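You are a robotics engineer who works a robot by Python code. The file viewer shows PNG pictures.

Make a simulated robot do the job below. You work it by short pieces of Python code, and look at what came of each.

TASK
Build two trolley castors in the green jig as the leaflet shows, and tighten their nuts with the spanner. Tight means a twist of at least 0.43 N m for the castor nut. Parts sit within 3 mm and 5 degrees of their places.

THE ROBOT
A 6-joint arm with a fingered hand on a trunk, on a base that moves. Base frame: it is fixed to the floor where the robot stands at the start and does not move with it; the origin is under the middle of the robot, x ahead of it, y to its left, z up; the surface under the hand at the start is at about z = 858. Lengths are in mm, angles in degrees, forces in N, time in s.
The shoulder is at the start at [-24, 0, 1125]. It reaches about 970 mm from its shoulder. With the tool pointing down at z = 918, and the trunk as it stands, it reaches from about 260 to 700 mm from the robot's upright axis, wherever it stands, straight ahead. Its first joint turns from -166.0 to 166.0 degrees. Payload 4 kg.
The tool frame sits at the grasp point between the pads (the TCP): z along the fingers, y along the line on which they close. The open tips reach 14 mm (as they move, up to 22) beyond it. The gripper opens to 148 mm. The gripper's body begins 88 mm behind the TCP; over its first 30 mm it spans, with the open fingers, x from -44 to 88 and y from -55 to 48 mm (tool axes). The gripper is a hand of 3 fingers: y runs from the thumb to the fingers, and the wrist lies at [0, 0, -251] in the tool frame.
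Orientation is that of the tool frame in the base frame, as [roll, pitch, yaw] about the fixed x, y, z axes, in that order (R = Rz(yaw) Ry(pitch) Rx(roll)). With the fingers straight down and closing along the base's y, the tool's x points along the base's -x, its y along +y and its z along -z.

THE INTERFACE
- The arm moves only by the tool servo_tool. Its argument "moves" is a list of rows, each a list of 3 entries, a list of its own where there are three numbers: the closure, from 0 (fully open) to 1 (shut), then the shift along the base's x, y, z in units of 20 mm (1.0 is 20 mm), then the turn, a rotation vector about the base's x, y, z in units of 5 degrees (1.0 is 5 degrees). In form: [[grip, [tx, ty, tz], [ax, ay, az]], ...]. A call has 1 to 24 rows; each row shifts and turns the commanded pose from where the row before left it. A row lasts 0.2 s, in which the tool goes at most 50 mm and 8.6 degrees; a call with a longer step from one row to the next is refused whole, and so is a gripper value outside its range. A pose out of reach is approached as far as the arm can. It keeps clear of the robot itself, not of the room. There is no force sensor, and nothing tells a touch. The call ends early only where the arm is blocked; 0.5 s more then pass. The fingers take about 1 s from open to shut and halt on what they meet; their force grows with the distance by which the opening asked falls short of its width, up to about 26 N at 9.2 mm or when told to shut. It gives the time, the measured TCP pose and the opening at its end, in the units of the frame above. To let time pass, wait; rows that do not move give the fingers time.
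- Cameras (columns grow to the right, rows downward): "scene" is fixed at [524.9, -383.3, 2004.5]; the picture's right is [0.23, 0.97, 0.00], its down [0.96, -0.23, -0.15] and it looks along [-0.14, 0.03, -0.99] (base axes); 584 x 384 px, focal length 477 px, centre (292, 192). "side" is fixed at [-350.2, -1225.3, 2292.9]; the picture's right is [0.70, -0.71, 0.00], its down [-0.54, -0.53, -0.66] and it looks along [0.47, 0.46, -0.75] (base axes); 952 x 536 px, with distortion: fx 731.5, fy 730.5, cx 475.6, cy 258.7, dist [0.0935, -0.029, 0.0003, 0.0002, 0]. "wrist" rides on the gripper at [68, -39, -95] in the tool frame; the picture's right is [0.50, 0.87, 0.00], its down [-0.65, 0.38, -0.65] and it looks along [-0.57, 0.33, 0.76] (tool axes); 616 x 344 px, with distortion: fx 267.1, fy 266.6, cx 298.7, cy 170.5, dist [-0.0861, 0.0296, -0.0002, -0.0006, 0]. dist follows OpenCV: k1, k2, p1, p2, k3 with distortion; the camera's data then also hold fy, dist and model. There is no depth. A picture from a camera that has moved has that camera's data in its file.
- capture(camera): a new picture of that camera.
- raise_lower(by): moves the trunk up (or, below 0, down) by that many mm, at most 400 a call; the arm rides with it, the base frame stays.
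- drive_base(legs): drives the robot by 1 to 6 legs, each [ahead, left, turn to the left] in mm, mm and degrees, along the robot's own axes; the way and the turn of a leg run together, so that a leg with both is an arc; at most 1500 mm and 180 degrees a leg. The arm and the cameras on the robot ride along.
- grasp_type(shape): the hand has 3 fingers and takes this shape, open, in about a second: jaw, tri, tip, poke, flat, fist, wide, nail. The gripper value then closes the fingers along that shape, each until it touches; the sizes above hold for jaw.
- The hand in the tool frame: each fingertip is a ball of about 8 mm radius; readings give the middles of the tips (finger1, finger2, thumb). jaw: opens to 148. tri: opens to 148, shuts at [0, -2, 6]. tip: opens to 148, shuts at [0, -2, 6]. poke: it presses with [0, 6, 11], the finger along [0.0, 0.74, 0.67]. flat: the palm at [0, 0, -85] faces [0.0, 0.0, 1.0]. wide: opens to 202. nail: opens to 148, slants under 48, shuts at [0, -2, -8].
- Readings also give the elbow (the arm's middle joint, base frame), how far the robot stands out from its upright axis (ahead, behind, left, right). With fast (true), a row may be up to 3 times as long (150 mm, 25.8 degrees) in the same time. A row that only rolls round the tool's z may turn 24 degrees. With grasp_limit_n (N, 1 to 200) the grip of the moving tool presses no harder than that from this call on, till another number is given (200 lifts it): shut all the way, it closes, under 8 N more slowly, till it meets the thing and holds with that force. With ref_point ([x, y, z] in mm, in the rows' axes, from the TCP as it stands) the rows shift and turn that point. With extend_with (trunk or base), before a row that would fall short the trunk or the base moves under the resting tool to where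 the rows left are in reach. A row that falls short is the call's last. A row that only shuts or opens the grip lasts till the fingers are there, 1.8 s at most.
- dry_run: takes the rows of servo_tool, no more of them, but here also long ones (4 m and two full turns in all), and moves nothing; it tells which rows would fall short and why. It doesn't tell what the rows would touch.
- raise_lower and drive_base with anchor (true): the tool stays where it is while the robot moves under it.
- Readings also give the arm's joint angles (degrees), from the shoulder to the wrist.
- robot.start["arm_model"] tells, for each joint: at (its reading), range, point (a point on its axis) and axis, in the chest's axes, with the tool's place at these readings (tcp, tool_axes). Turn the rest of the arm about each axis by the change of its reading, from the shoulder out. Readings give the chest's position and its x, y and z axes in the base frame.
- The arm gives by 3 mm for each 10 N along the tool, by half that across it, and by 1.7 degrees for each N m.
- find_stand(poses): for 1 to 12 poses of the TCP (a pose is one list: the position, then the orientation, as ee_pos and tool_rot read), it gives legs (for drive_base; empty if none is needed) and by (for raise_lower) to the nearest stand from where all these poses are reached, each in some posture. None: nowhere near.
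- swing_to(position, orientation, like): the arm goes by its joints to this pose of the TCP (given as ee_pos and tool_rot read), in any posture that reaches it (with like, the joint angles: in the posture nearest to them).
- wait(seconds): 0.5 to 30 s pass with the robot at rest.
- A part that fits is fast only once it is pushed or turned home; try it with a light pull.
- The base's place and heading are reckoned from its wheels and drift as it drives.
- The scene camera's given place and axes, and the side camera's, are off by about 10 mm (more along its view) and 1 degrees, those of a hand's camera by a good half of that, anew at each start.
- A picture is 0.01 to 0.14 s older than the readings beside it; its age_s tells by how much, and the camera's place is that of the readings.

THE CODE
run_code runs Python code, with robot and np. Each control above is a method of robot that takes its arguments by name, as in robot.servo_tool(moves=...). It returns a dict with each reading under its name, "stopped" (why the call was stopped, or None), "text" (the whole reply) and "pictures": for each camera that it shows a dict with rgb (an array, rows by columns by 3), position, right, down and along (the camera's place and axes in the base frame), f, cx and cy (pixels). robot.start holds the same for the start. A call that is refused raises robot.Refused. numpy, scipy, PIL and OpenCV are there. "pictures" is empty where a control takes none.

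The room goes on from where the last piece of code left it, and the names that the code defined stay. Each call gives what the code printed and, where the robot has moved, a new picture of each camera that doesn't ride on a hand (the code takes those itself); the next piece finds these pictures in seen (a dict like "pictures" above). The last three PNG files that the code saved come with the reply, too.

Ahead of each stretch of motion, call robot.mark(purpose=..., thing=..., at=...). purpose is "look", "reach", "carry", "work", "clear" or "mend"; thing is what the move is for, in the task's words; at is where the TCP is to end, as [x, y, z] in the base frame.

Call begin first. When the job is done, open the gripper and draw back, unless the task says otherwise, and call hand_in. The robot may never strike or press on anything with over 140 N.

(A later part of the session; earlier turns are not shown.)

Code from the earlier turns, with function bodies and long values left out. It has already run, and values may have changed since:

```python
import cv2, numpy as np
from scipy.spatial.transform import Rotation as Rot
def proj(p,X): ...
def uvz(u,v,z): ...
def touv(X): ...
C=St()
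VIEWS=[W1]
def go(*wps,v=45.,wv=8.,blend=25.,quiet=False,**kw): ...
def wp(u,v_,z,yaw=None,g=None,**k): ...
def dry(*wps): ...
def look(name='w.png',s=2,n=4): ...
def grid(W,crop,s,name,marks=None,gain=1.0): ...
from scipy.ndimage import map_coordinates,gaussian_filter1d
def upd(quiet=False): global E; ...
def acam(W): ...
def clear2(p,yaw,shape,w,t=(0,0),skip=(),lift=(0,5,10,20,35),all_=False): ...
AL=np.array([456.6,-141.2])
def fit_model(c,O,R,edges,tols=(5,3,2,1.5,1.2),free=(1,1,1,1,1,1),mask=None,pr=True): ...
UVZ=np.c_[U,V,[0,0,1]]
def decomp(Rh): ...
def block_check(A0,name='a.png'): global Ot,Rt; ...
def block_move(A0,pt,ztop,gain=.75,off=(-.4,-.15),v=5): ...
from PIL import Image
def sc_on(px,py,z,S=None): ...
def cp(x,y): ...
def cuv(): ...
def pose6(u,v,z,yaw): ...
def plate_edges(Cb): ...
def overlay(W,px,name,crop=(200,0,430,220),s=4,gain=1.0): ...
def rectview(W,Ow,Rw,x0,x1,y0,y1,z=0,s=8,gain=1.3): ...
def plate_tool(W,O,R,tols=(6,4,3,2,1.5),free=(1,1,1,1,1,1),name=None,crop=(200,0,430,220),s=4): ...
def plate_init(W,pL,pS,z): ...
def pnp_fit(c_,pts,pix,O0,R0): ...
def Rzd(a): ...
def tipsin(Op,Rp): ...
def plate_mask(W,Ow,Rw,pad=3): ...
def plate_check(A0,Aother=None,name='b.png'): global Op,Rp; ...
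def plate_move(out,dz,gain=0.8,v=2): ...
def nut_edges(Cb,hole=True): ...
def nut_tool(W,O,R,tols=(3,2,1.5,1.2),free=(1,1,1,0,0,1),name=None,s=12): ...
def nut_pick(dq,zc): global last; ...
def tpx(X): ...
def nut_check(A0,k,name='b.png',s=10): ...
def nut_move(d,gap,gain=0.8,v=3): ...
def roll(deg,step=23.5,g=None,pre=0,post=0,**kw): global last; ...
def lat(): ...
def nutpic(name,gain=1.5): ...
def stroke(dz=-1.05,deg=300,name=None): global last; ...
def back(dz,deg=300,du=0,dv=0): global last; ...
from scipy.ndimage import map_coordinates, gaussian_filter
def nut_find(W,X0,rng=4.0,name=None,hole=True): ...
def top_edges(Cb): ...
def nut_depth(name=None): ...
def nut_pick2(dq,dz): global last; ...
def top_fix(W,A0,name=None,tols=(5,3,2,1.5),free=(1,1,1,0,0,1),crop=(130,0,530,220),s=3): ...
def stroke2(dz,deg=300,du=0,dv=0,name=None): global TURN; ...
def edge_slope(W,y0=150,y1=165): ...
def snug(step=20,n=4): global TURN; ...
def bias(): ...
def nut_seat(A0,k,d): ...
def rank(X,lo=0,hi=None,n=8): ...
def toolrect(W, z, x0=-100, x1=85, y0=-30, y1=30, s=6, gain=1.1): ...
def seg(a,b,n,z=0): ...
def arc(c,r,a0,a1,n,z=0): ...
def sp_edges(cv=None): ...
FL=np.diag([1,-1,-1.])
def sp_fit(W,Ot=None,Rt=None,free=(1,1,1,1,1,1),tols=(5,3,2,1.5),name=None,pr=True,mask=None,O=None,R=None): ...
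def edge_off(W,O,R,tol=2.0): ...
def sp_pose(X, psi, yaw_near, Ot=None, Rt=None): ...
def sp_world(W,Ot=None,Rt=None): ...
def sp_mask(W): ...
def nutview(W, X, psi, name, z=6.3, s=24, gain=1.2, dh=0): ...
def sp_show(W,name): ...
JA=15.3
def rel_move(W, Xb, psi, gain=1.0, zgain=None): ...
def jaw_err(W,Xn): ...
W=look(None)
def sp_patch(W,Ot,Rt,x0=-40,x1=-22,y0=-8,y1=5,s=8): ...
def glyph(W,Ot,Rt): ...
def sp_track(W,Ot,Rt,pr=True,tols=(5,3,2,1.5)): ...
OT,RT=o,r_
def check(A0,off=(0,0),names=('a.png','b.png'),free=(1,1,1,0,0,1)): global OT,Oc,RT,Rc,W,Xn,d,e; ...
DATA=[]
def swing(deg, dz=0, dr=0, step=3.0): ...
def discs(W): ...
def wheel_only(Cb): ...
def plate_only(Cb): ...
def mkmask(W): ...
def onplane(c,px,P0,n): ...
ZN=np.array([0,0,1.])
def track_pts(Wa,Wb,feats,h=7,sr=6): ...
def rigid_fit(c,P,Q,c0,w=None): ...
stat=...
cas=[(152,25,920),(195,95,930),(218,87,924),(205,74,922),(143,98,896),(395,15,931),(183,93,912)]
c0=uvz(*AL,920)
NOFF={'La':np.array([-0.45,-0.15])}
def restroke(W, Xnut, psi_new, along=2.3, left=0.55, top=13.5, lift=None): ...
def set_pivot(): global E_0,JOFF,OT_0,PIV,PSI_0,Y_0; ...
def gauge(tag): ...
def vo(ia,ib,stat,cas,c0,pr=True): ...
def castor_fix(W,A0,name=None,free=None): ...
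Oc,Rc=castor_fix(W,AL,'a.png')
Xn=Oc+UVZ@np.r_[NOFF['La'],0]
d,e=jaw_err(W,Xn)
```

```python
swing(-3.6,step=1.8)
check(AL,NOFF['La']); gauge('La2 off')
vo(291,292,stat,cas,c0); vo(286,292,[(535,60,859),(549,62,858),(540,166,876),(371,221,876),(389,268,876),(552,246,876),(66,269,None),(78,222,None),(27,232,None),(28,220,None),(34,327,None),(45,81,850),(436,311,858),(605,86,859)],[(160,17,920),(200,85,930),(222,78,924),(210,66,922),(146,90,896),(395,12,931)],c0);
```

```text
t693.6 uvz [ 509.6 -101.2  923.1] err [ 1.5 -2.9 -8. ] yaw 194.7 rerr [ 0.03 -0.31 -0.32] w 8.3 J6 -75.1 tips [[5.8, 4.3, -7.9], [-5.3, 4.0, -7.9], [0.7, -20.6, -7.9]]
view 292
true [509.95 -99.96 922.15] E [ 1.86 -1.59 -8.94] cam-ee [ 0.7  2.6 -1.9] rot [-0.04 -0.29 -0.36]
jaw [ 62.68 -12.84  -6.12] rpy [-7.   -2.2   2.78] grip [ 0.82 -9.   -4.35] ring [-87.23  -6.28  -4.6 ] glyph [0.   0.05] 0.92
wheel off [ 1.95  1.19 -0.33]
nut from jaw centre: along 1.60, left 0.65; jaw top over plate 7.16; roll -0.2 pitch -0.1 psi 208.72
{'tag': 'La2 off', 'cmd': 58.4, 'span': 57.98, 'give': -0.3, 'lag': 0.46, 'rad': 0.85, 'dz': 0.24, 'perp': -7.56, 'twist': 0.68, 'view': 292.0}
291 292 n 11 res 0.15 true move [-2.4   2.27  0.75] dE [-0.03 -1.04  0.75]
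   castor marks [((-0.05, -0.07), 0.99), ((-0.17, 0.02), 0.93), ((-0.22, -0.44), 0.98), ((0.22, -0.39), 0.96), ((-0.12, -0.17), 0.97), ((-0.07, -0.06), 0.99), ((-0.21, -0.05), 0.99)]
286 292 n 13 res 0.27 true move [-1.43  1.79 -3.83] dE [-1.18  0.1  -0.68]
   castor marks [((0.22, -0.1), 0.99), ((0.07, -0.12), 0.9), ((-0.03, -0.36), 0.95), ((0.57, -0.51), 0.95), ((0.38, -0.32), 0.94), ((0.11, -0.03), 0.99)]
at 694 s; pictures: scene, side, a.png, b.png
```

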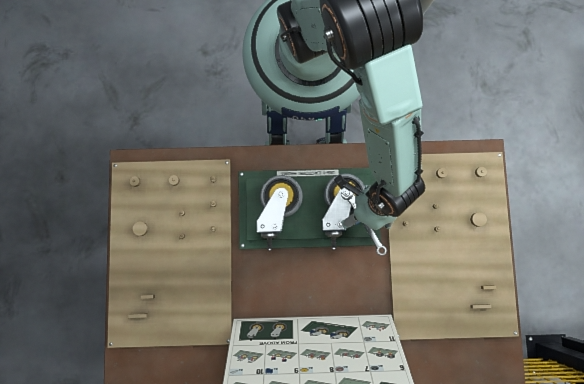

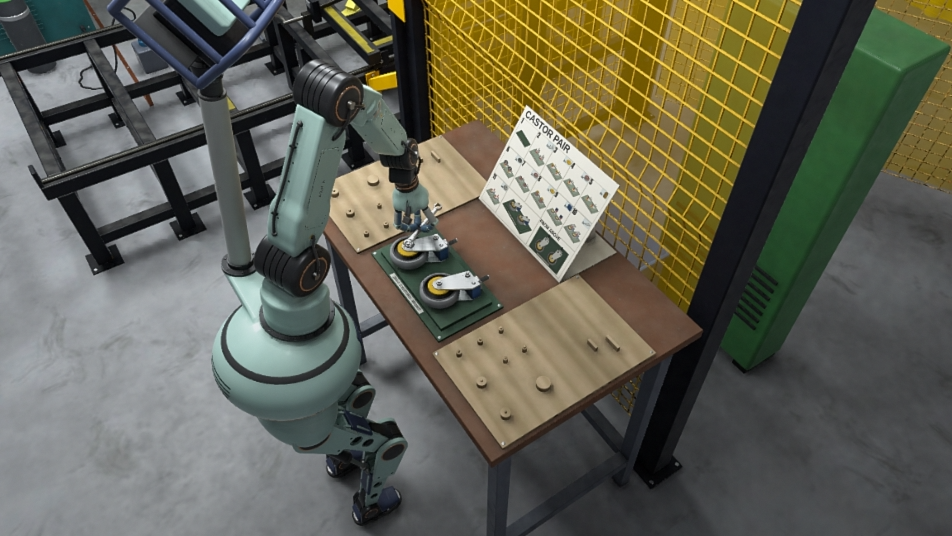

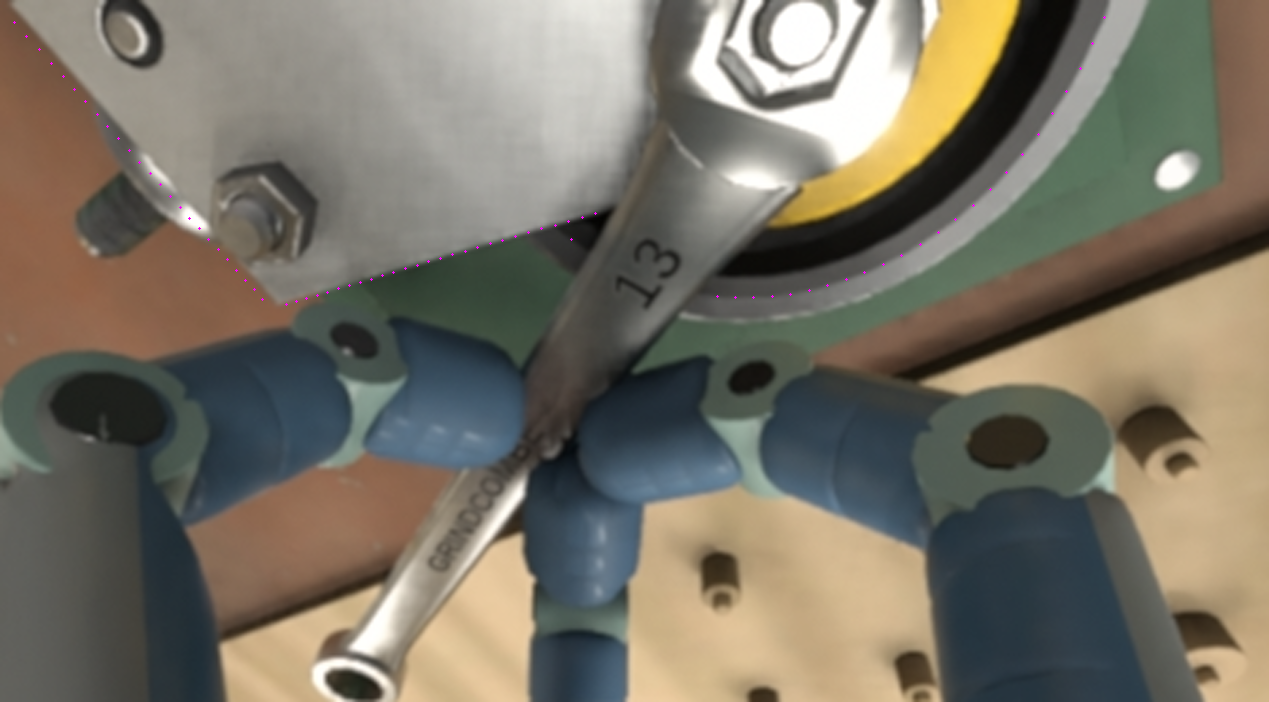

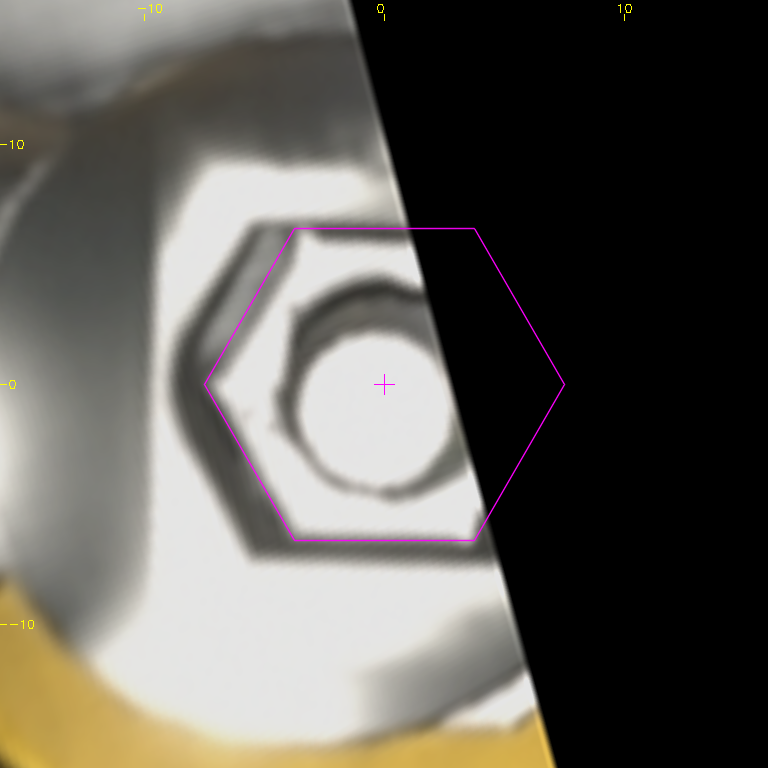

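```python
def line_fit(img,f,a,b,sign,half=0.9,n=13,s=24):
    # sub-pixel edge along a-b in a rectified picture; sign: +1 if brighter toward the left of a->b
    a=np.array(a,float);b=np.array(b,float);t=(b-a)/np.linalg.norm(b-a);nn=np.array([-t[1],t[0]]);k=np.linspace(-half,half,37);P=[]
    for u_ in np.linspace(0,1,n):
        c=a*(1-u_)+b*u_;S=c+k[:,None]*nn; px=np.c_[(S[:,0]+16)*s,(16-S[:,1])*s]
        g=map_coordinates(img,px.T[::-1],order=1)
        if g.min()<3: continue
        gr=sign*gaussian_filter1d(g,2,order=1);i=gr.argmax()
        if 0<i<36 and gr[i]>1.5:
            di=(gr[i-1]-gr[i+1])/(2*(gr[i-1]-2*gr[i]+gr[i+1]));P.append((u_*np.linalg.norm(b-a),k[i]+di*(k[1]-k[0])))
    P=np.array(P)
    if len(P)<5: return np.nan,np.nan
    co=np.polyfit(P[:,0],P[:,1],1);return np.degrees(np.arctan(co[0])),np.polyval(co,P[:,0].mean())
ims=[]
for i in (279,280,281,282,283,284,285,286,288,289,290,291,292):
    Wv=VIEWS[i]; o,r_=sp_track(Wv,OT,RT,pr=False); O,R=sp_world(Wv,o,r_); ps=Rot.from_matrix(UVZ.T@R).as_euler('xyz',degrees=True)[2]
    import io,contextlib
    with contextlib.redirect_stdout(io.StringIO()): Ow,_=castor_fix(Wv,AL)
    X=Ow+UVZ@np.r_[NOFF['La'],0]
    im,f=rectview(Wv,X,UVZ@Rzd(ps+JA),-16,16,-16,16,z=6.3,s=24,gain=1.0); g=im.astype(float).mean(2)
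    nb=line_fit(g,f,(-2.3,-6.3),(2.6,-6.3),1); nt=line_fit(g,f,(-2.3,5.9),(0.8,5.9),-1); jb=line_fit(g,f,(-4,-7.4),(3.5,-7.4),-1)
    c30=np.cos(np.radians(30)); nl=line_fit(g,f,(-6.5,-1.6),(-4.1,-5.7),1,half=0.8); nu=line_fit(g,f,(-6.2,1.2),(-4.0,5.0),-1,half=0.8)
    print(i,'psi %.1f'%(ps%360),'nut low %.1f top %.1f lowleft %.1f upleft %.1f | jaw low %.1f'%(nb[0],nt[0],nl[0],nu[0],jb[0]))
    if i in (285,286,291,292):
        im,f=rectview(Wv,X,UVZ@Rzd(206+JA),-10,10,-10,10,z=6.3,s=30,gain=1.0); ims.append(im)
Image.fromarray(np.vstack([np.hstack(ims[:2]),np.hstack(ims[2:])])).save('a.png')
```

```text
279 psi 280.5 nut low 0.2 top 3.4 lowleft 0.5 upleft 2.0 | jaw low -2.0
280 psi 269.1 nut low 1.9 top 2.5 lowleft 0.3 upleft 3.3 | jaw low -0.9
281 psi 257.6 nut low 1.9 top 2.7 lowleft 2.1 upleft 2.0 | jaw low -1.9
282 psi 245.1 nut low 1.8 top 2.1 lowleft 0.9 upleft 4.2 | jaw low -0.7
283 psi 230.4 nut low 1.4 top 0.8 lowleft 0.8 upleft -0.5 | jaw low -1.2
284 psi 217.1 nut low 1.6 top 1.6 lowleft 0.3 upleft -0.0 | jaw low -1.0
285 psi 206.1 nut low 0.9 top -0.1 lowleft 0.9 upleft 1.3 | jaw low -1.1
286 psi 206.8 nut low 0.4 top 7.4 lowleft 2.0 upleft 0.7 | jaw low -0.4
288 psi 266.7 nut low 0.9 top 2.0 lowleft -0.1 upleft 3.1 | jaw low -0.2
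289 psi 246.0 nut low 1.2 top 1.2 lowleft 2.8 upleft -1.0 | jaw low -0.6
290 psi 227.7 nut low 0.4 top -1.3 lowleft -0.9 upleft -2.0 | jaw low -1.5
291 psi 205.9 nut low 1.1 top 1.4 lowleft 0.2 upleft 1.7 | jaw low -1.6
292 psi 208.7 nut low -1.4 top -2.1 lowleft -0.7 upleft -1.1 | jaw low -1.3
at 694 s; pictures: a.png
```

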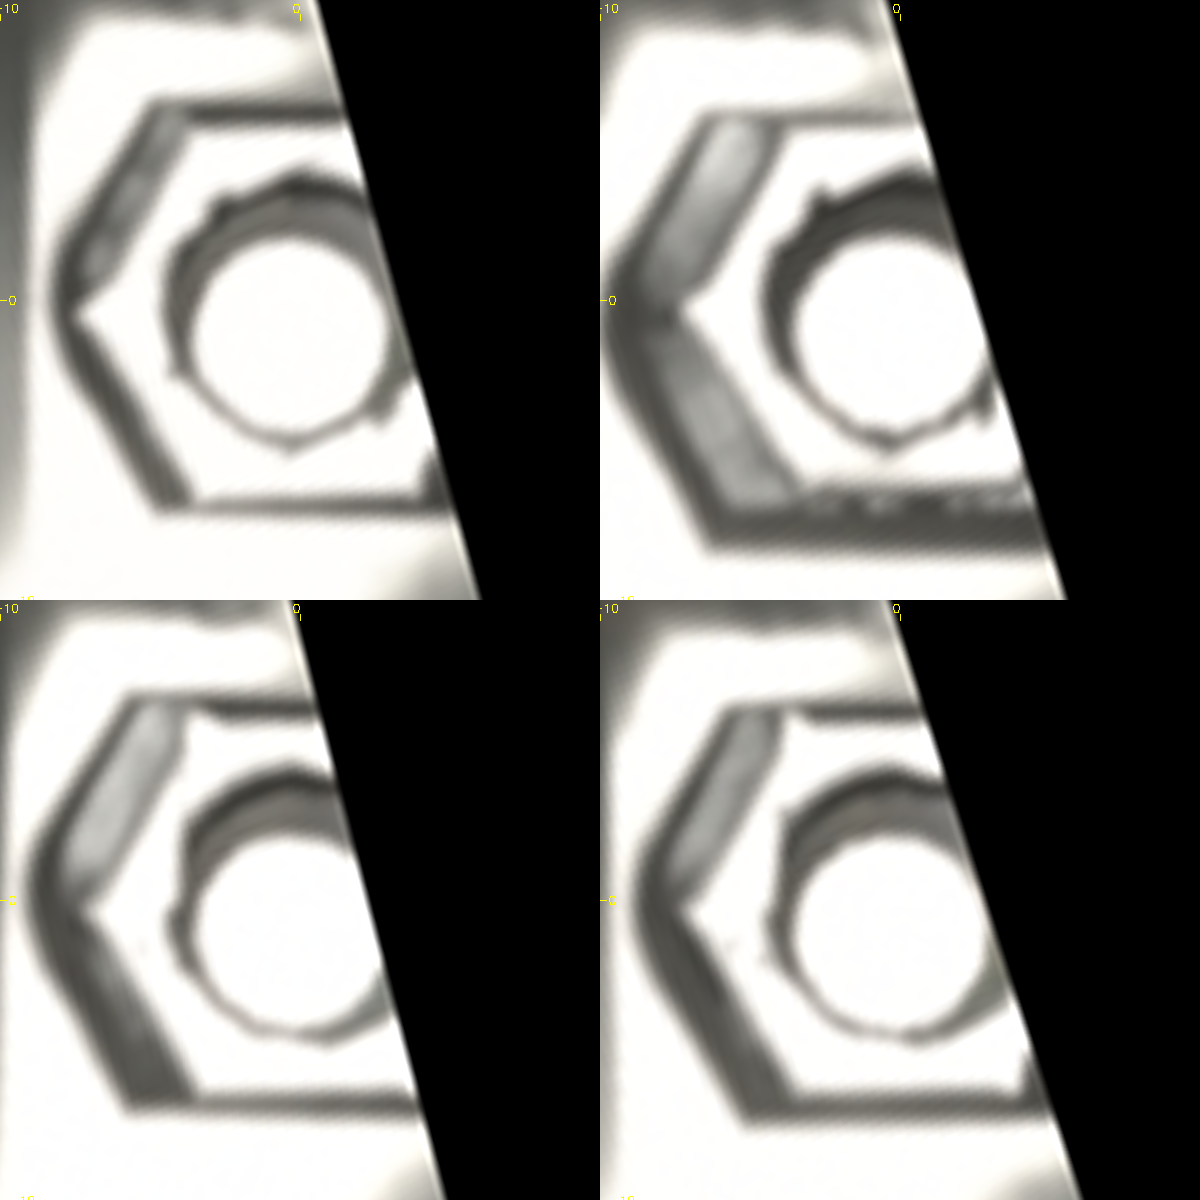

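```python
restroke(W,Xn,268.3,top=13.8)
check(AL,NOFF['La'])
```

```text
t696.5 uvz [448.3 -75.5 927. ] err [  0.5  -2.7 -10.8] yaw 254.3 rerr [ 0.12 -0.1  -0.03] w 8.3 J6 -134.6 tips [[5.8, 4.3, -7.9], [-5.3, 4.0, -7.9], [0.7, -20.6, -7.9]]
view 293
true [448.68 -75.03 927.17] E [  0.89  -2.24 -10.58] cam-ee [0.8 0.9 0.3] rot [ 0.11 -0.04 -0.08]
jaw [ 62.31 -12.24  -5.18] rpy [-7.34 -2.11  2.51] grip [ 0.42 -8.7  -3.5 ] ring [-87.64  -6.43  -3.89] glyph [-0.01 -0.05] 0.81
wheel off [0.51 1.08 0.39]
nut from jaw centre: along 2.18, left 0.24; jaw top over plate 10.37; roll -0.3 pitch 0.2 psi 268.33
at 696 s; pictures: scene, side, a.png, b.png
```

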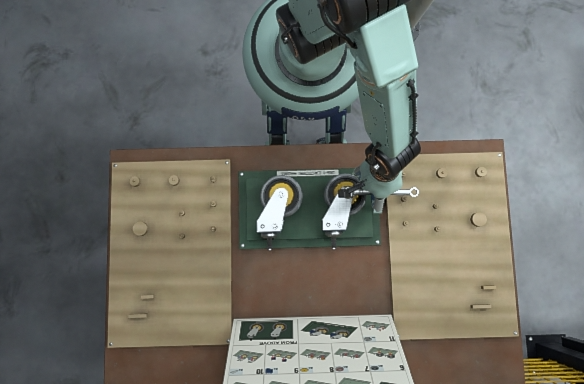

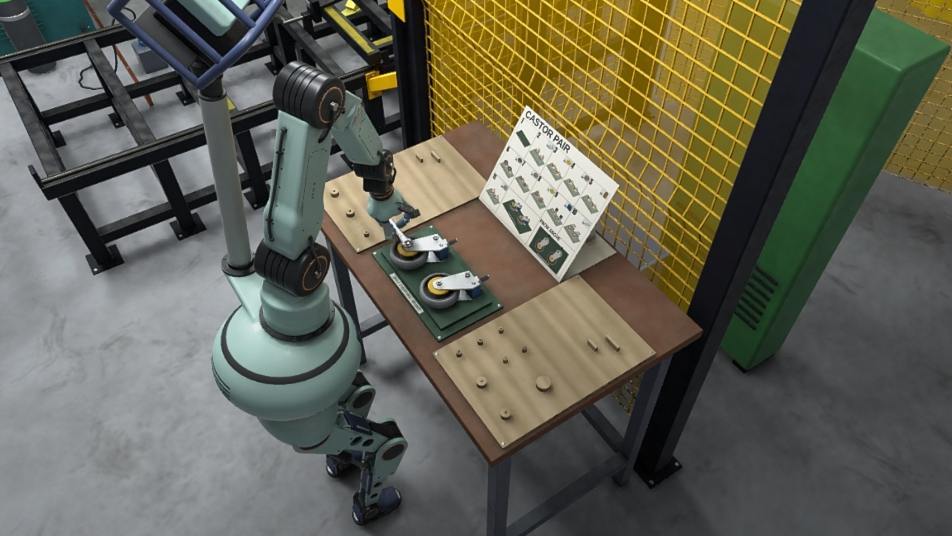

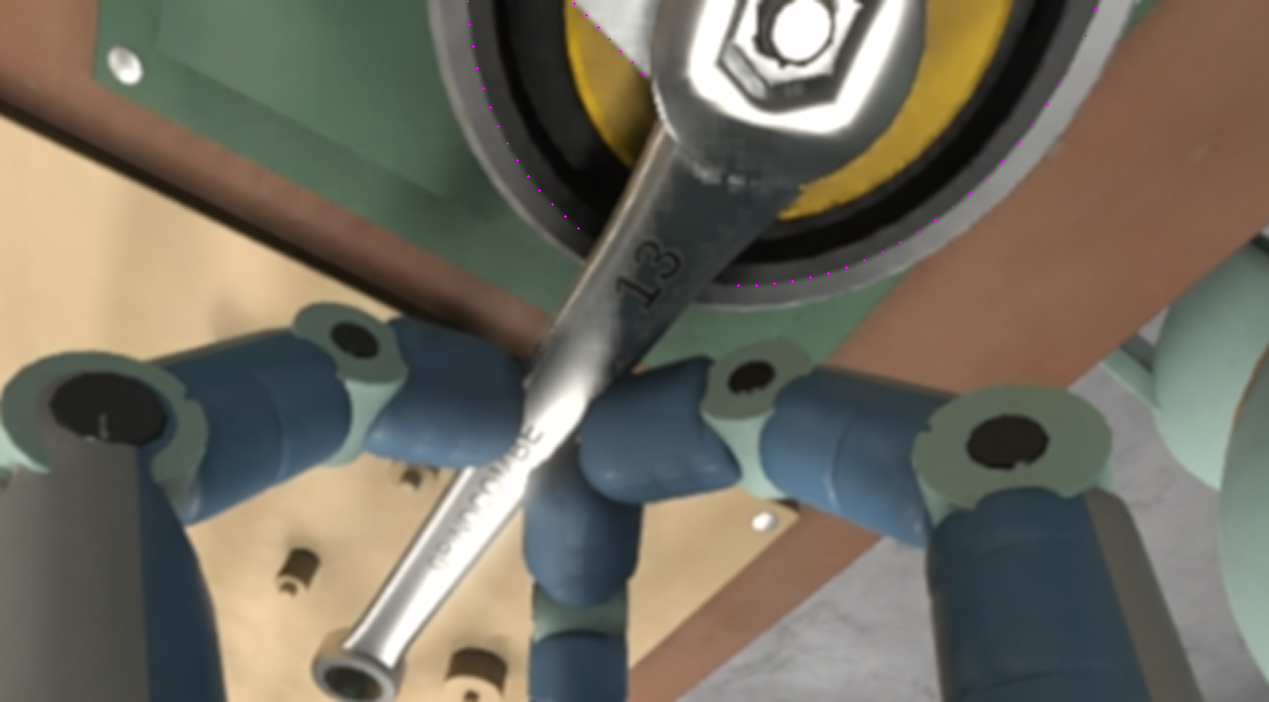

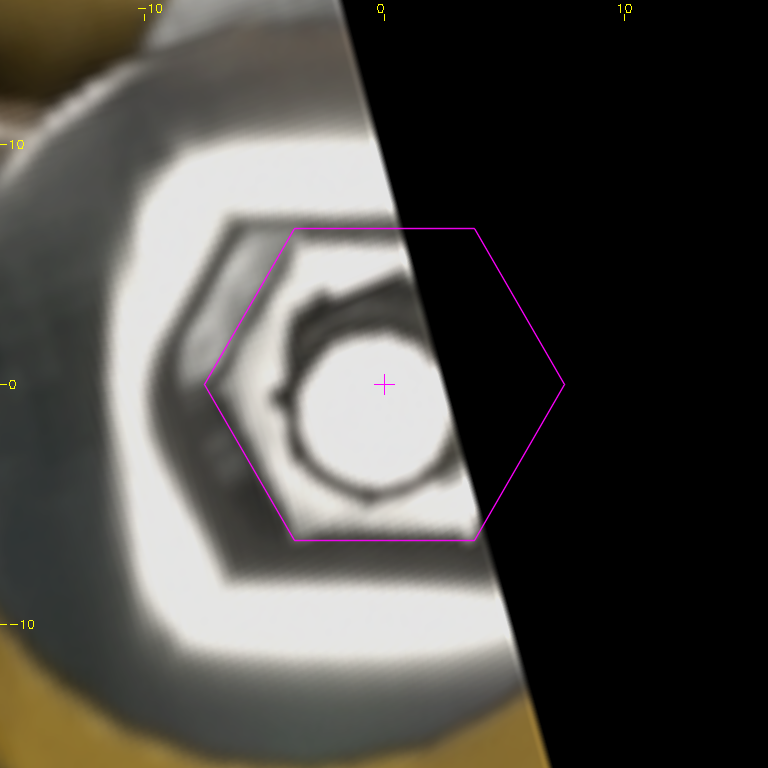

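```python
robot.mark(purpose='work',thing='left castor axle nut',at=list(uvz(515,-110,922)))
dd=Rzd(e[2]+JA)@np.array([0.8,-0.25,-4.2])
go(wp(*(cuv()+dd),C.yaw,1.0,v=1.3))
check(AL,NOFF['La']); set_pivot()
if abs(d[2])<7.6:
    swing(6,step=2)
    check(AL,NOFF['La']); gauge('La3')
    grid(VIEWS[-2],(0,0,616,344),2,'c.png')
```

```text
t697.8 uvz [447.7 -77.3 922.7] err [ -0.   -3.7 -10.9] yaw 254.3 rerr [ 0.12 -0.1  -0.13] w 8.4 J6 -134.4 tips [[7.0, 4.0, -9.3], [-5.3, 4.0, -7.9], [0.7, -20.6, -7.9]]
view 294
true [448.71 -77.22 922.94] E [  0.98  -3.58 -10.62] cam-ee [2.  0.3 0.5] rot [ 0.05  0.01 -0.06]
jaw [ 62.02 -11.41  -8.58] rpy [ 0.42 -2.66  1.18] grip [ 0.1  -9.24 -6.2 ] ring [-87.99  -8.5   -5.92] glyph [0.18 0.93] 0.88
wheel off [0.78 0.84 0.26]
nut from jaw centre: along 0.80, left 2.05; jaw top over plate 9.62; roll 7.4 pitch -0.3 psi 266.96
at 698 s; pictures: scene, side, a.png, b.png
```

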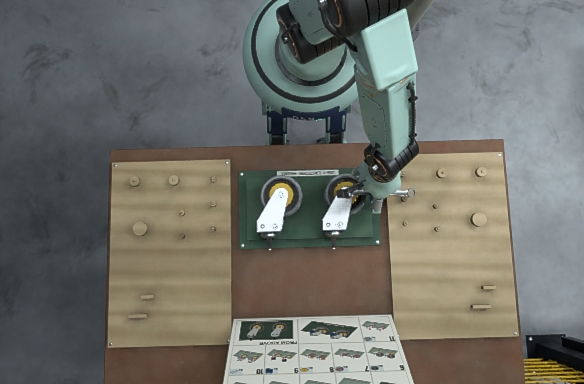

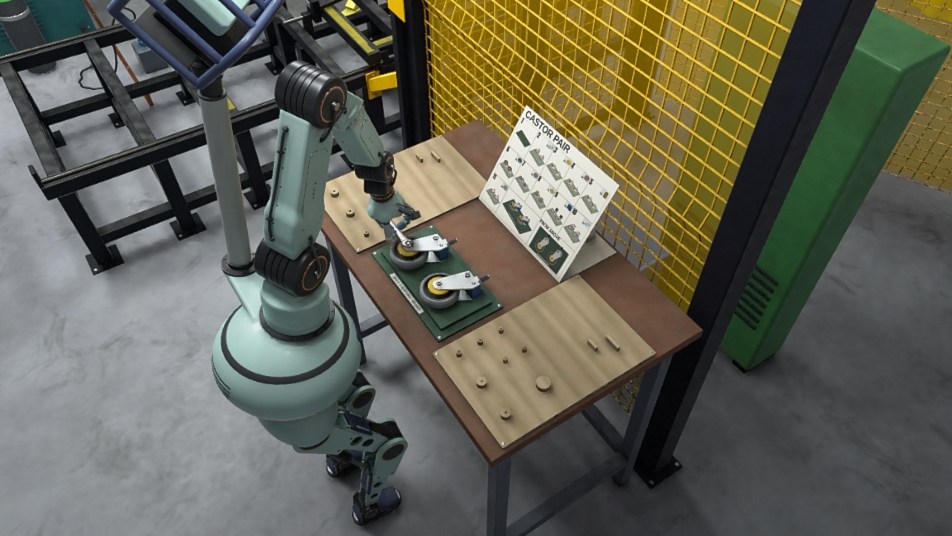

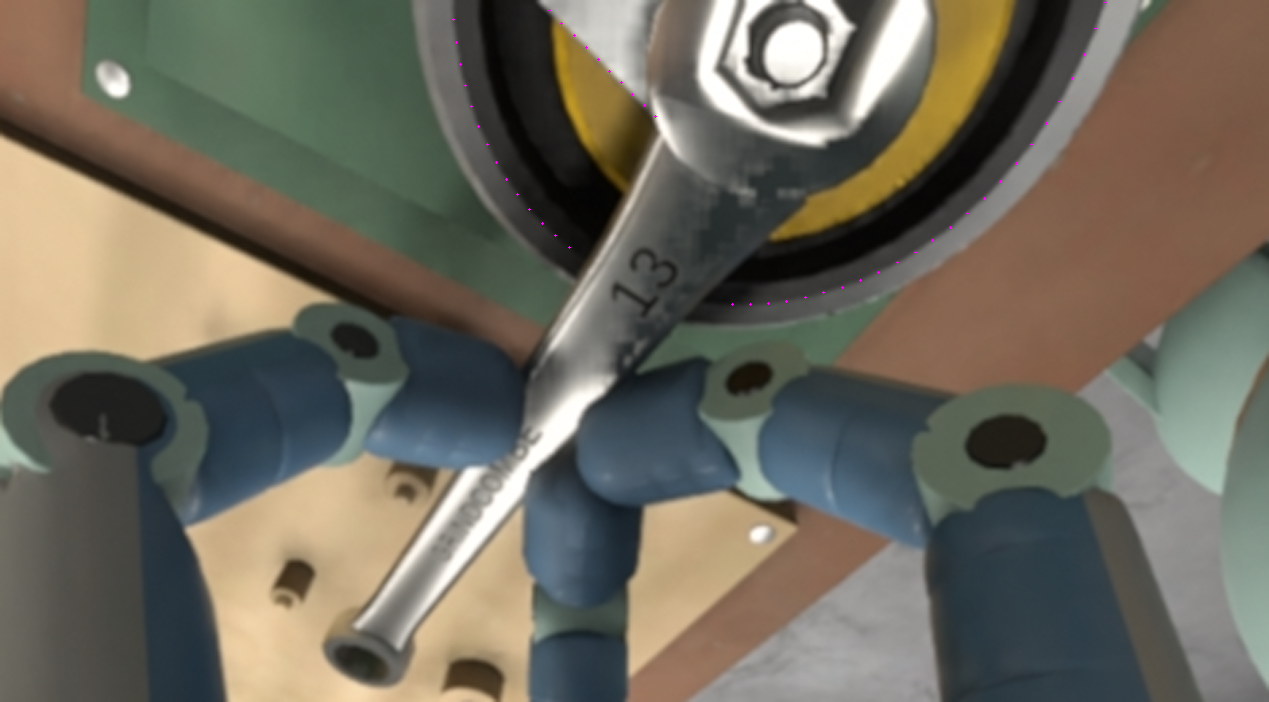

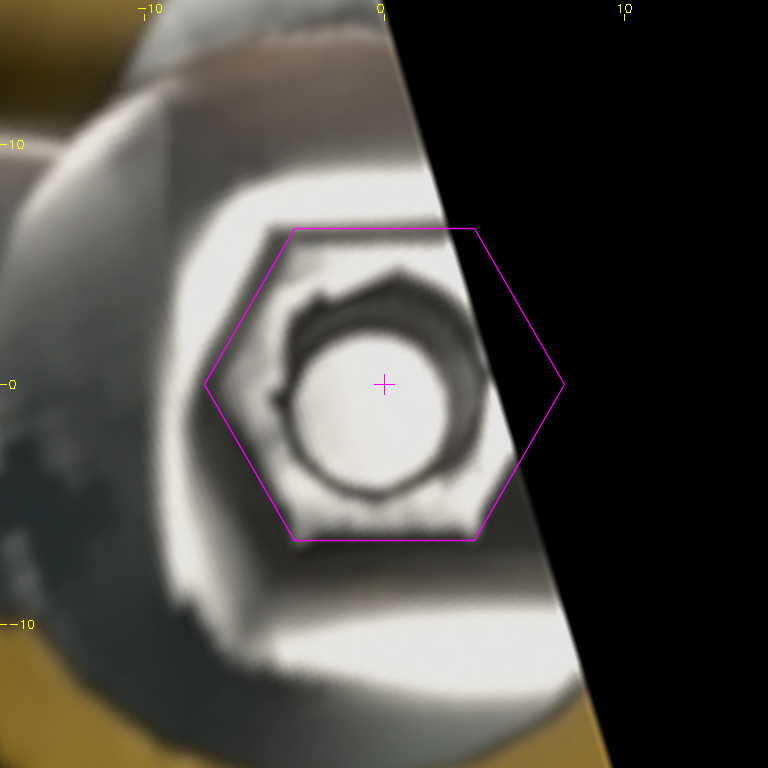

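```python
best=[]
for ro in (-8,-14,-20,-26):
    for pi in (-5,-7):
        Rt0=FL@Rot.from_euler('xyz',[ro,pi,2.5],degrees=True).as_matrix(); Ot0=np.array([62.2,-12,-9.5])
        buf=io.StringIO()
        with contextlib.redirect_stdout(buf): o,r_,_,_=sp_fit(W,Ot0,Rt0,tols=(10,7,5,3,2,1.5))
        print(ro,pi,buf.getvalue().replace('\n',' '),glyph(W,o,r_)); best.append((int(buf.getvalue().split()[2]),o,r_))
_,OT,RT=max(best,key=lambda x:x[0]); sp_show(W,'a.png')
a=grid(VIEWS[293],(200,0,460,280),2.5,None,gain=1.3); b=grid(W,(200,0,460,280),2.5,None,gain=1.3)
Image.fromarray(np.hstack([a,b])).save('b.png')
print(discs(VIEWS[293]).round(2),discs(W).round(2))
```

```text
-8 -5 res 0.45 50 / 112 jaw in tool [ 61.79 -10.5   -6.88] roll,pitch,yaw [-0.16 -4.79  2.04] ring [-88.   -5.4   1.4] | world [ 454.08 -139.81  928.3 ]  (array([-0.72000032,  1.20221063]), np.float32(0.86285347))
-8 -7 res 0.34 66 / 112 jaw in tool [ 61.89 -11.15  -6.5 ] roll,pitch,yaw [-7.53 -4.99  2.44] ring [-87.8  -5.5   2.3] | world [ 454.76 -139.94  927.99]  (array([-1.02197793,  0.6349058 ]), np.float32(0.9195601))
-14 -5 res 0.54 43 / 112 jaw in tool [ 60.71 -10.53  -8.12] roll,pitch,yaw [ 4.84 -5.43  2.14] ring [-88.9  -4.8   1.8] | world [ 454.02 -138.78  929.58]  (array([0.73677998, 1.58060754]), np.float32(0.7915493))
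-14 -7 res 0.32 67 / 112 jaw in tool [ 61.9  -11.15  -6.52] roll,pitch,yaw [-7.48 -4.99  2.44] ring [-87.8  -5.5   2.3] | world [ 454.76 -139.95  928.01]  (array([-1.0244854 ,  0.63968627]), np.float32(0.9191341))
-20 -5 res 0.34 67 / 112 jaw in tool [ 61.9  -11.14  -6.5 ] roll,pitch,yaw [-7.51 -4.98  2.44] ring [-87.8  -5.5   2.3] | world [ 454.75 -139.95  927.99]  (array([-1.03209234,  0.64012357]), np.float32(0.91845286))
-20 -7 res 0.45 54 / 112 jaw in tool [ 61.13 -13.09 -12.46] roll,pitch,yaw [ 2.94 -6.85  3.05] ring [-88.1  -5.1   1.2] | world [ 456.   -139.54  934.17]  (array([1.48563806, 0.86439592]), np.float32(0.84944266))
-26 -5 res 0.44 51 / 112 jaw in tool [ 61.13 -13.09 -12.49] roll,pitch,yaw [ 2.99 -6.87  3.05] ring [-88.1  -5.1   1.2] | world [ 456.   -139.54  934.2 ]  (array([1.49097587, 0.86966243]), np.float32(0.8491557))
-26 -7 res 0.43 51 / 112 jaw in tool [ 61.11 -13.15 -12.65] roll,pitch,yaw [ 3.22 -6.94  3.06] ring [-88.1  -5.1   1.2] | world [ 456.04 -139.53  934.37]  (array([1.55289994, 0.85588471]), np.float32(0.8415685))
[377.71 139.17 231.07 125.66 472.55 163.36 140.98 151.06] [376.87 139.49 231.23 125.7  471.96 163.3  141.06 151.05]
at 698 s; pictures: a.png, b.png
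```

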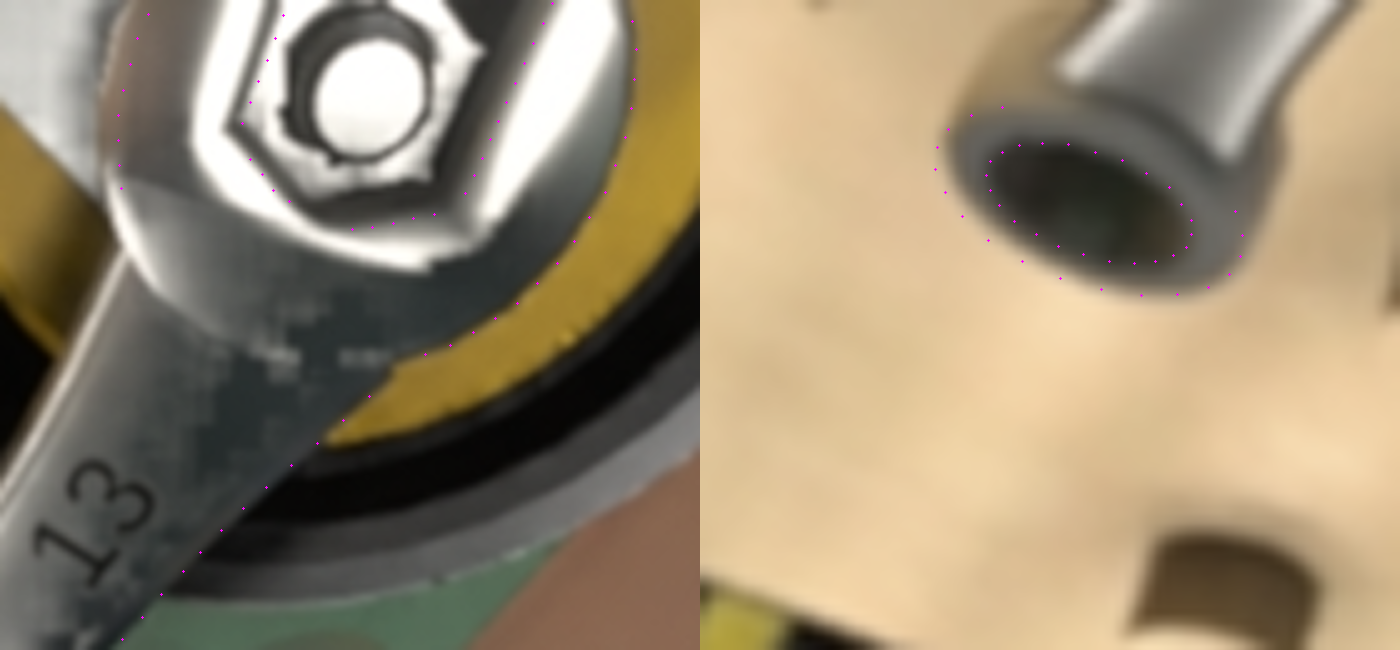

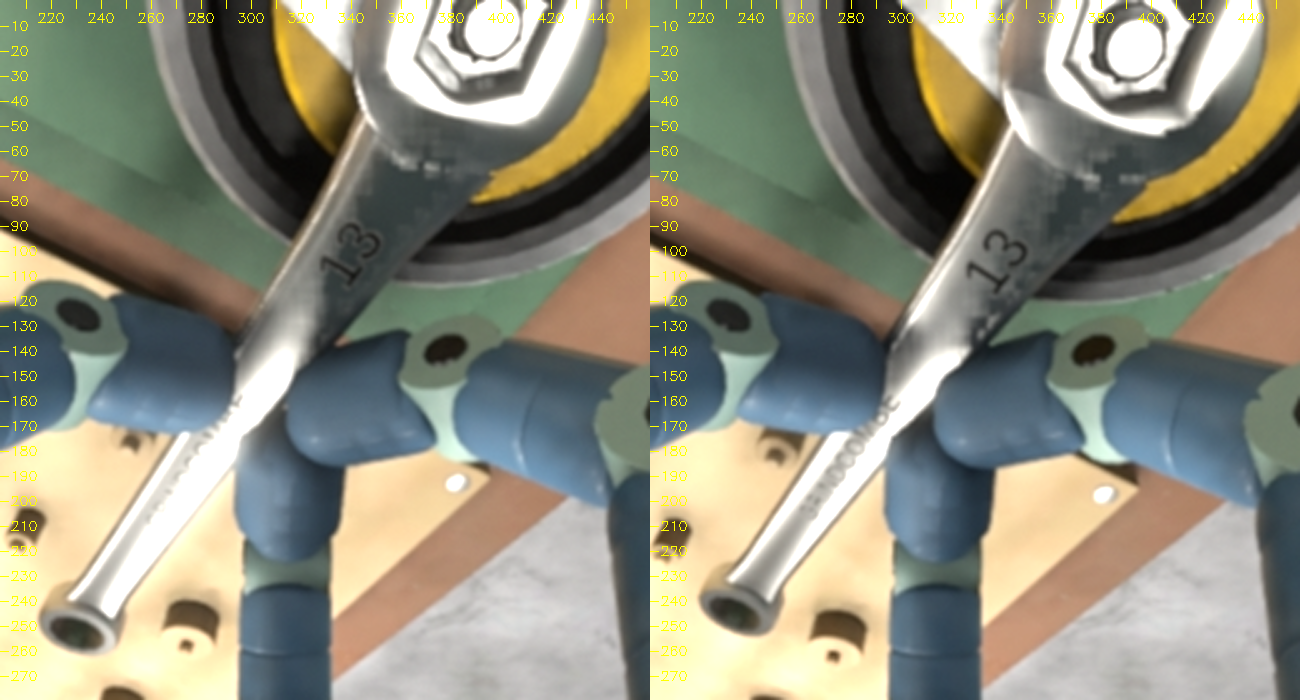

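```python
robot.mark(purpose='mend',thing='spanner on left axle nut',at=list(uvz(448,-75.5,927)))
dd=Rzd(268.3+JA)@np.array([-1.5,0,4.0])
go(wp(*(cuv()+dd),C.yaw,1.0,v=1.5))
W=look(None); upd()
def sp_multi(W,rolls=(-6,-12,-18),pits=(-2,-5),pr=True):
    best=[]
    for ro in rolls:
        for pi in pits:
            Rt0=FL@Rot.from_euler('xyz',[ro,pi,2.5],degrees=True).as_matrix(); Ot0=np.array([62.2,-12,-3.3+62*np.sin(np.radians(pi))])
            o,r_,_,_=sp_fit(W,Ot0,Rt0,free=(1,1,0,1,1,1),tols=(9,6,4,3),pr=False)
            o,r_=sp_track(W,o,r_,pr=False); g,sc=glyph(W,o,r_); off,_=edge_off(W,*sp_world(W,o,r_))
            n=(np.abs(np.nan_to_num(off,nan=9))<0.25).sum()-30*np.abs(g).max(); best.append((n,o,r_))
            if pr: print(ro,pi,round(n),o.round(2),Rot.from_matrix(FL@r_).as_euler('xyz',degrees=True).round(1),g.round(2))
    return max(best,key=lambda x:x[0])[1:]
OT,RT=sp_multi(W); OT,RT=sp_track(W,OT,RT); sp_show(W,'c.png')
Oc,Rc=castor_fix(W,AL,'a.png'); Xn=Oc+UVZ@np.r_[NOFF['La'],0]; d,e=jaw_err(W,Xn); nutview(W,Xn,e[2],'b.png',gain=.9);
```

```text
t698.7 uvz [449.3 -76.3 927.3] err [  1.9  -4.1 -10.3] yaw 254.3 rerr [ 0.12 -0.1  -0.13] w 7.6 J6 -134.6 tips [[6.3, 2.9, -8.9], [-5.2, 3.2, -9.1], [0.1, -19.5, -7.7]]
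view 295
true [449.07 -75.79 927.7 ] E [ 1.69 -3.61 -9.85] cam-ee [-0.4  1.1  0.8] rot [ 0.08 -0.   -0.18]
-6 -2 49 [ 61.58 -14.24  -8.48] [-21.5  -5.3   3.9] [ 0.06 -0.14]
-6 -5 41 [ 61.65 -14.72  -8.63] [-28.3  -4.9   5. ] [0.09 0.12]
-12 -2 51 [ 61.53 -14.06  -8.5 ] [-20.9  -5.4   3.8] [ 0.09 -0.01]
-12 -5 38 [ 61.64 -14.65  -8.64] [-27.4  -5.    4.6] [ 0.13 -0.05]
-18 -2 50 [ 61.59 -14.24  -8.48] [-21.8  -5.3   3.8] [ 0.05 -0.13]
-18 -5 41 [ 61.67 -14.61  -8.64] [-26.9  -5.    4.5] [ 0.09 -0.04]
jaw [ 61.53 -14.1   -8.44] rpy [-21.58  -5.33   3.81] grip [-0.1  -9.34 -3.48] ring [-87.97  -5.91   1.58] glyph [ 0.09 -0.03] 0.96
wheel off [0.75 0.08 0.71]
nut from jaw centre: along 2.52, left -1.46; jaw top over plate 14.11; roll -14.5 pitch -3.2 psi 269.13
at 699 s; pictures: scene, side, c.png, a.png, b.png
```

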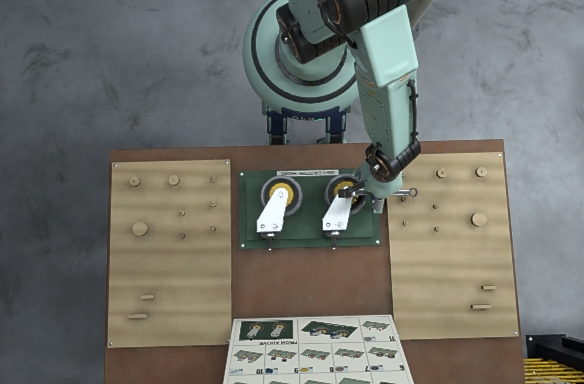

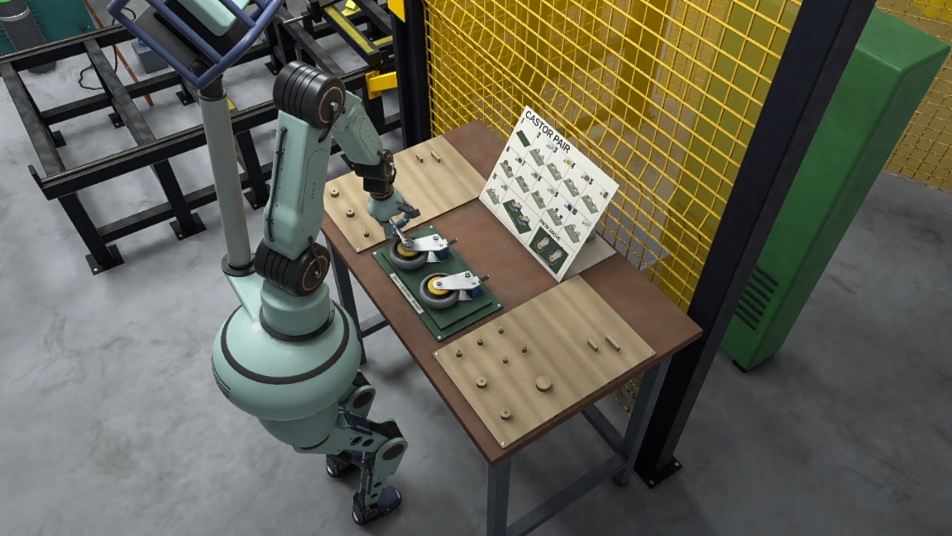

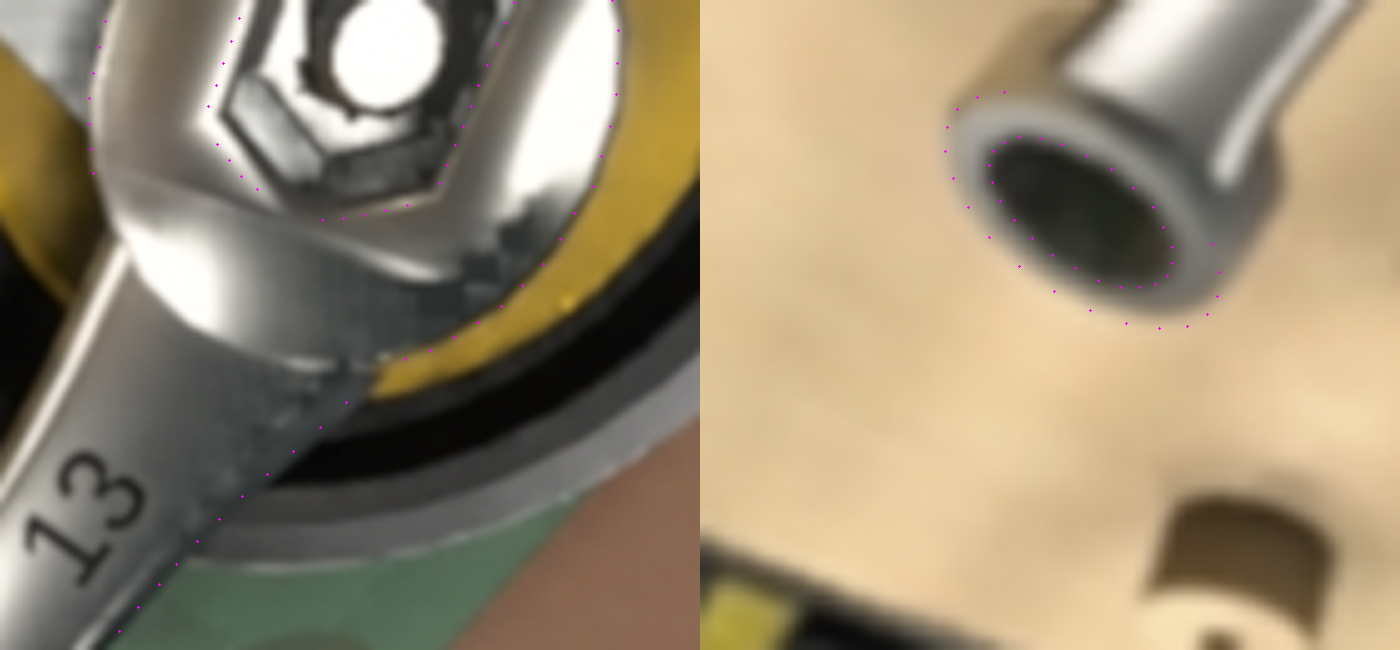

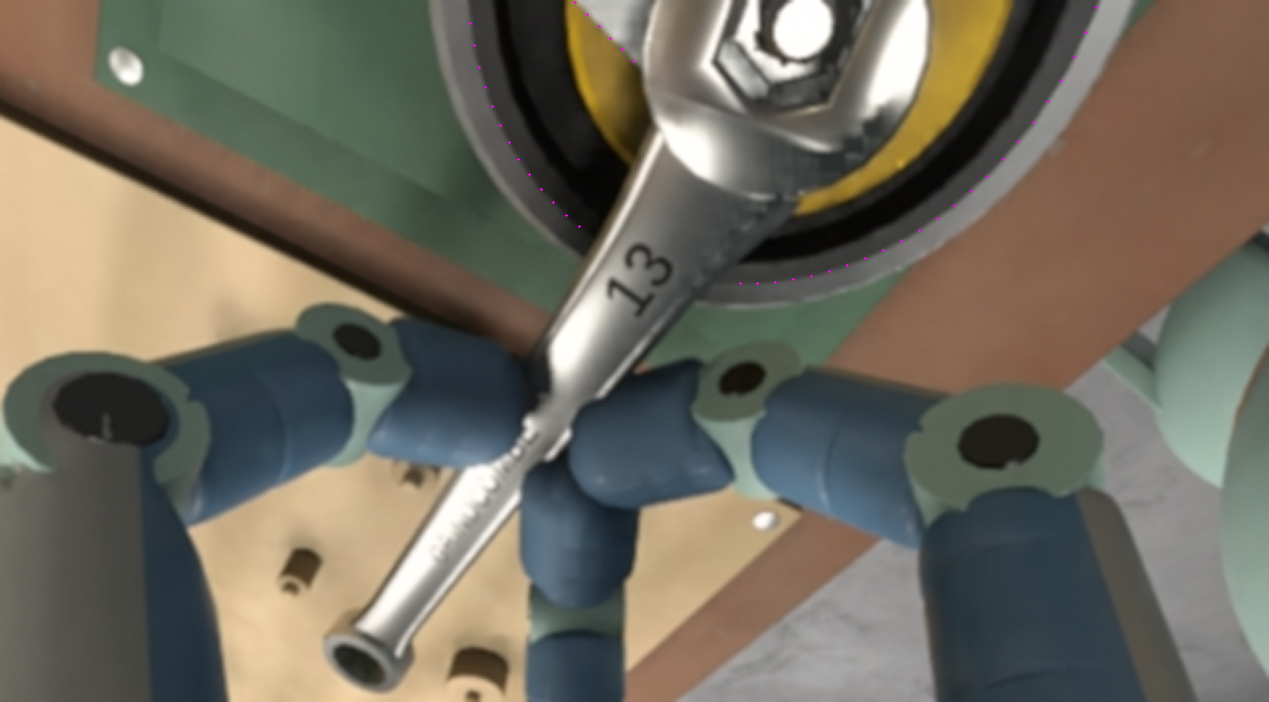

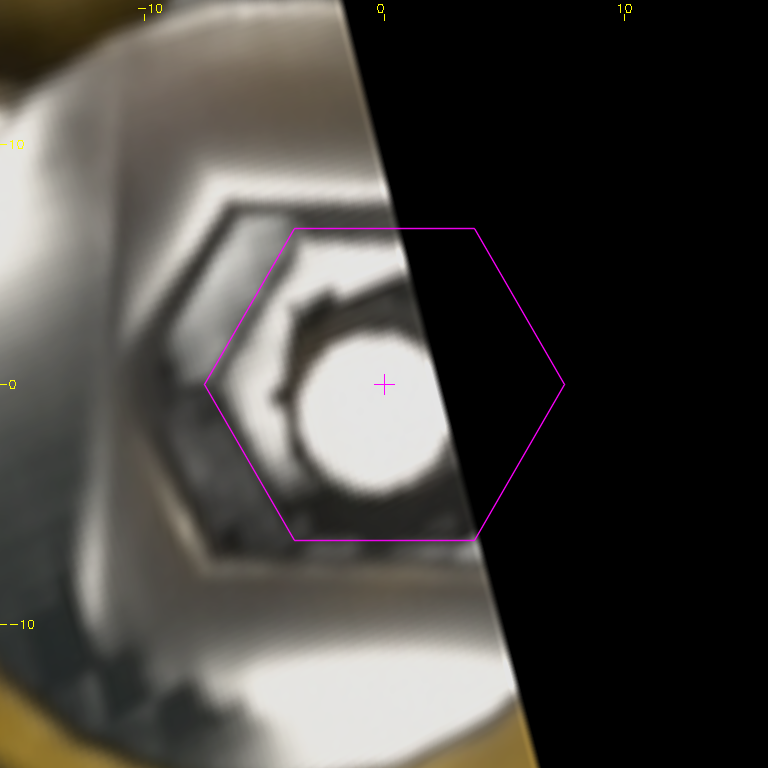

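```python
OT=np.array([61.6,-14.4,-8.55]); RT=FL@Rot.from_euler('xyz',[-25,-5.2,4.2],degrees=True).as_matrix()
def sp_pose2(X,psi,roll_,pitch_,yaw_near):
    Rh=UVZ@Rot.from_euler('xyz',[roll_,pitch_,psi],degrees=True).as_matrix()@RT.T; yaw,t=decomp(Rh); yaw=yaw_near+(yaw-yaw_near+180)%360-180
    return np.array(X,float)-touv(Rh@OT),yaw,t
p,y,t=sp_pose2([503,-297,920.2+7.6+5],270,-11,0,254); print(p,y,t)
print(clear2(p-[0,0,5],y,'nail',10,t,skip=('cR','cL'),all_=True),clear2(p-[0,0,5],y,'nail',34,t,skip=('cR','cL'),all_=True))
E1=np.array([1.3,-2.8,-9])
q0=cuv(); robot.mark(purpose='mend',thing='spanner',at=list(uvz(*p)))
wps=[wp(q0[0],q0[1],q0[2]+13,C.yaw,1.0,v=4,b=4),wp(p[0]-E1[0]-4,-120,q0[2]+13,y,1.0,v=12,b=25,t=(C.t+t)/2),wp(*(p-E1+[0,0,9]),y,1.0,v=16,b=6,t=t),wp(*(p-E1),y,1.0,v=4,t=t)]
dry(*wps)
go(*wps)
W=look('w.png'); upd()
OT,RT=sp_track(W,OT,RT); sp_show(W,'c.png')
O,R=sp_world(W); print(touv(O).round(1),touv(O+R@[-150,0.2,4.3]).round(1),Rot.from_matrix(UVZ.T@R).as_euler('xyz',degrees=True).round(1))
```

```text
[ 494.13250805 -233.99307025  927.6505447 ] 254.68891171272406 [  5.25199114 -13.96123208]
[(3.5, 'Ra'), (5.9, 'gR2'), (10.1, 'wR'), (23.4, 'wL')] [(-3.3, 'Ra'), (1.3, 'gR2'), (7.2, 'wR'), (18.6, 'wL')]
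17 would fall short: row 11, 13, 15 (row 11: joint 6 at its end (1 is at the shoulder); short by 9.0 mm and 1.0 degrees; another posture of the arm reaches the last pose; with extend_with the robot looks for a place from which the rows are in reach)
fingertips at the last pose, as now bent (base frame): [[429.0, -335.0, 935.0], [432.0, -325.0, 936.0], [451.0, -335.0, 938.0]]
t701.3 uvz [ 488.9 -161.9  939.3] err [-3.9 69.3  2.6] yaw 254.7 rerr [-1.54  2.04 -0.44] w 7.6 J6 -173.7 tips [[6.3, 2.9, -8.9], [-5.2, 3.2, -9.1], [0.1, -19.5, -7.7]]
view 296
true [ 489.92 -161.21  939.92] E [-2.91 69.98  3.27] cam-ee [2.  1.4 1.2] rot [-1.62  1.98 -0.41]
jaw [ 61.79 -13.75  -7.23] rpy [-18.39  -4.98   3.54] grip [ 0.12 -9.24 -2.61] ring [-87.8   -6.04   1.79] glyph [-0.62 -0.18] 0.95
[ 498.2 -224.2  945.1] [501.4 -74.2 946. ] [ -6.4  -1.3 -91. ]
at 701 s; pictures: scene, side, w.png, c.png
```

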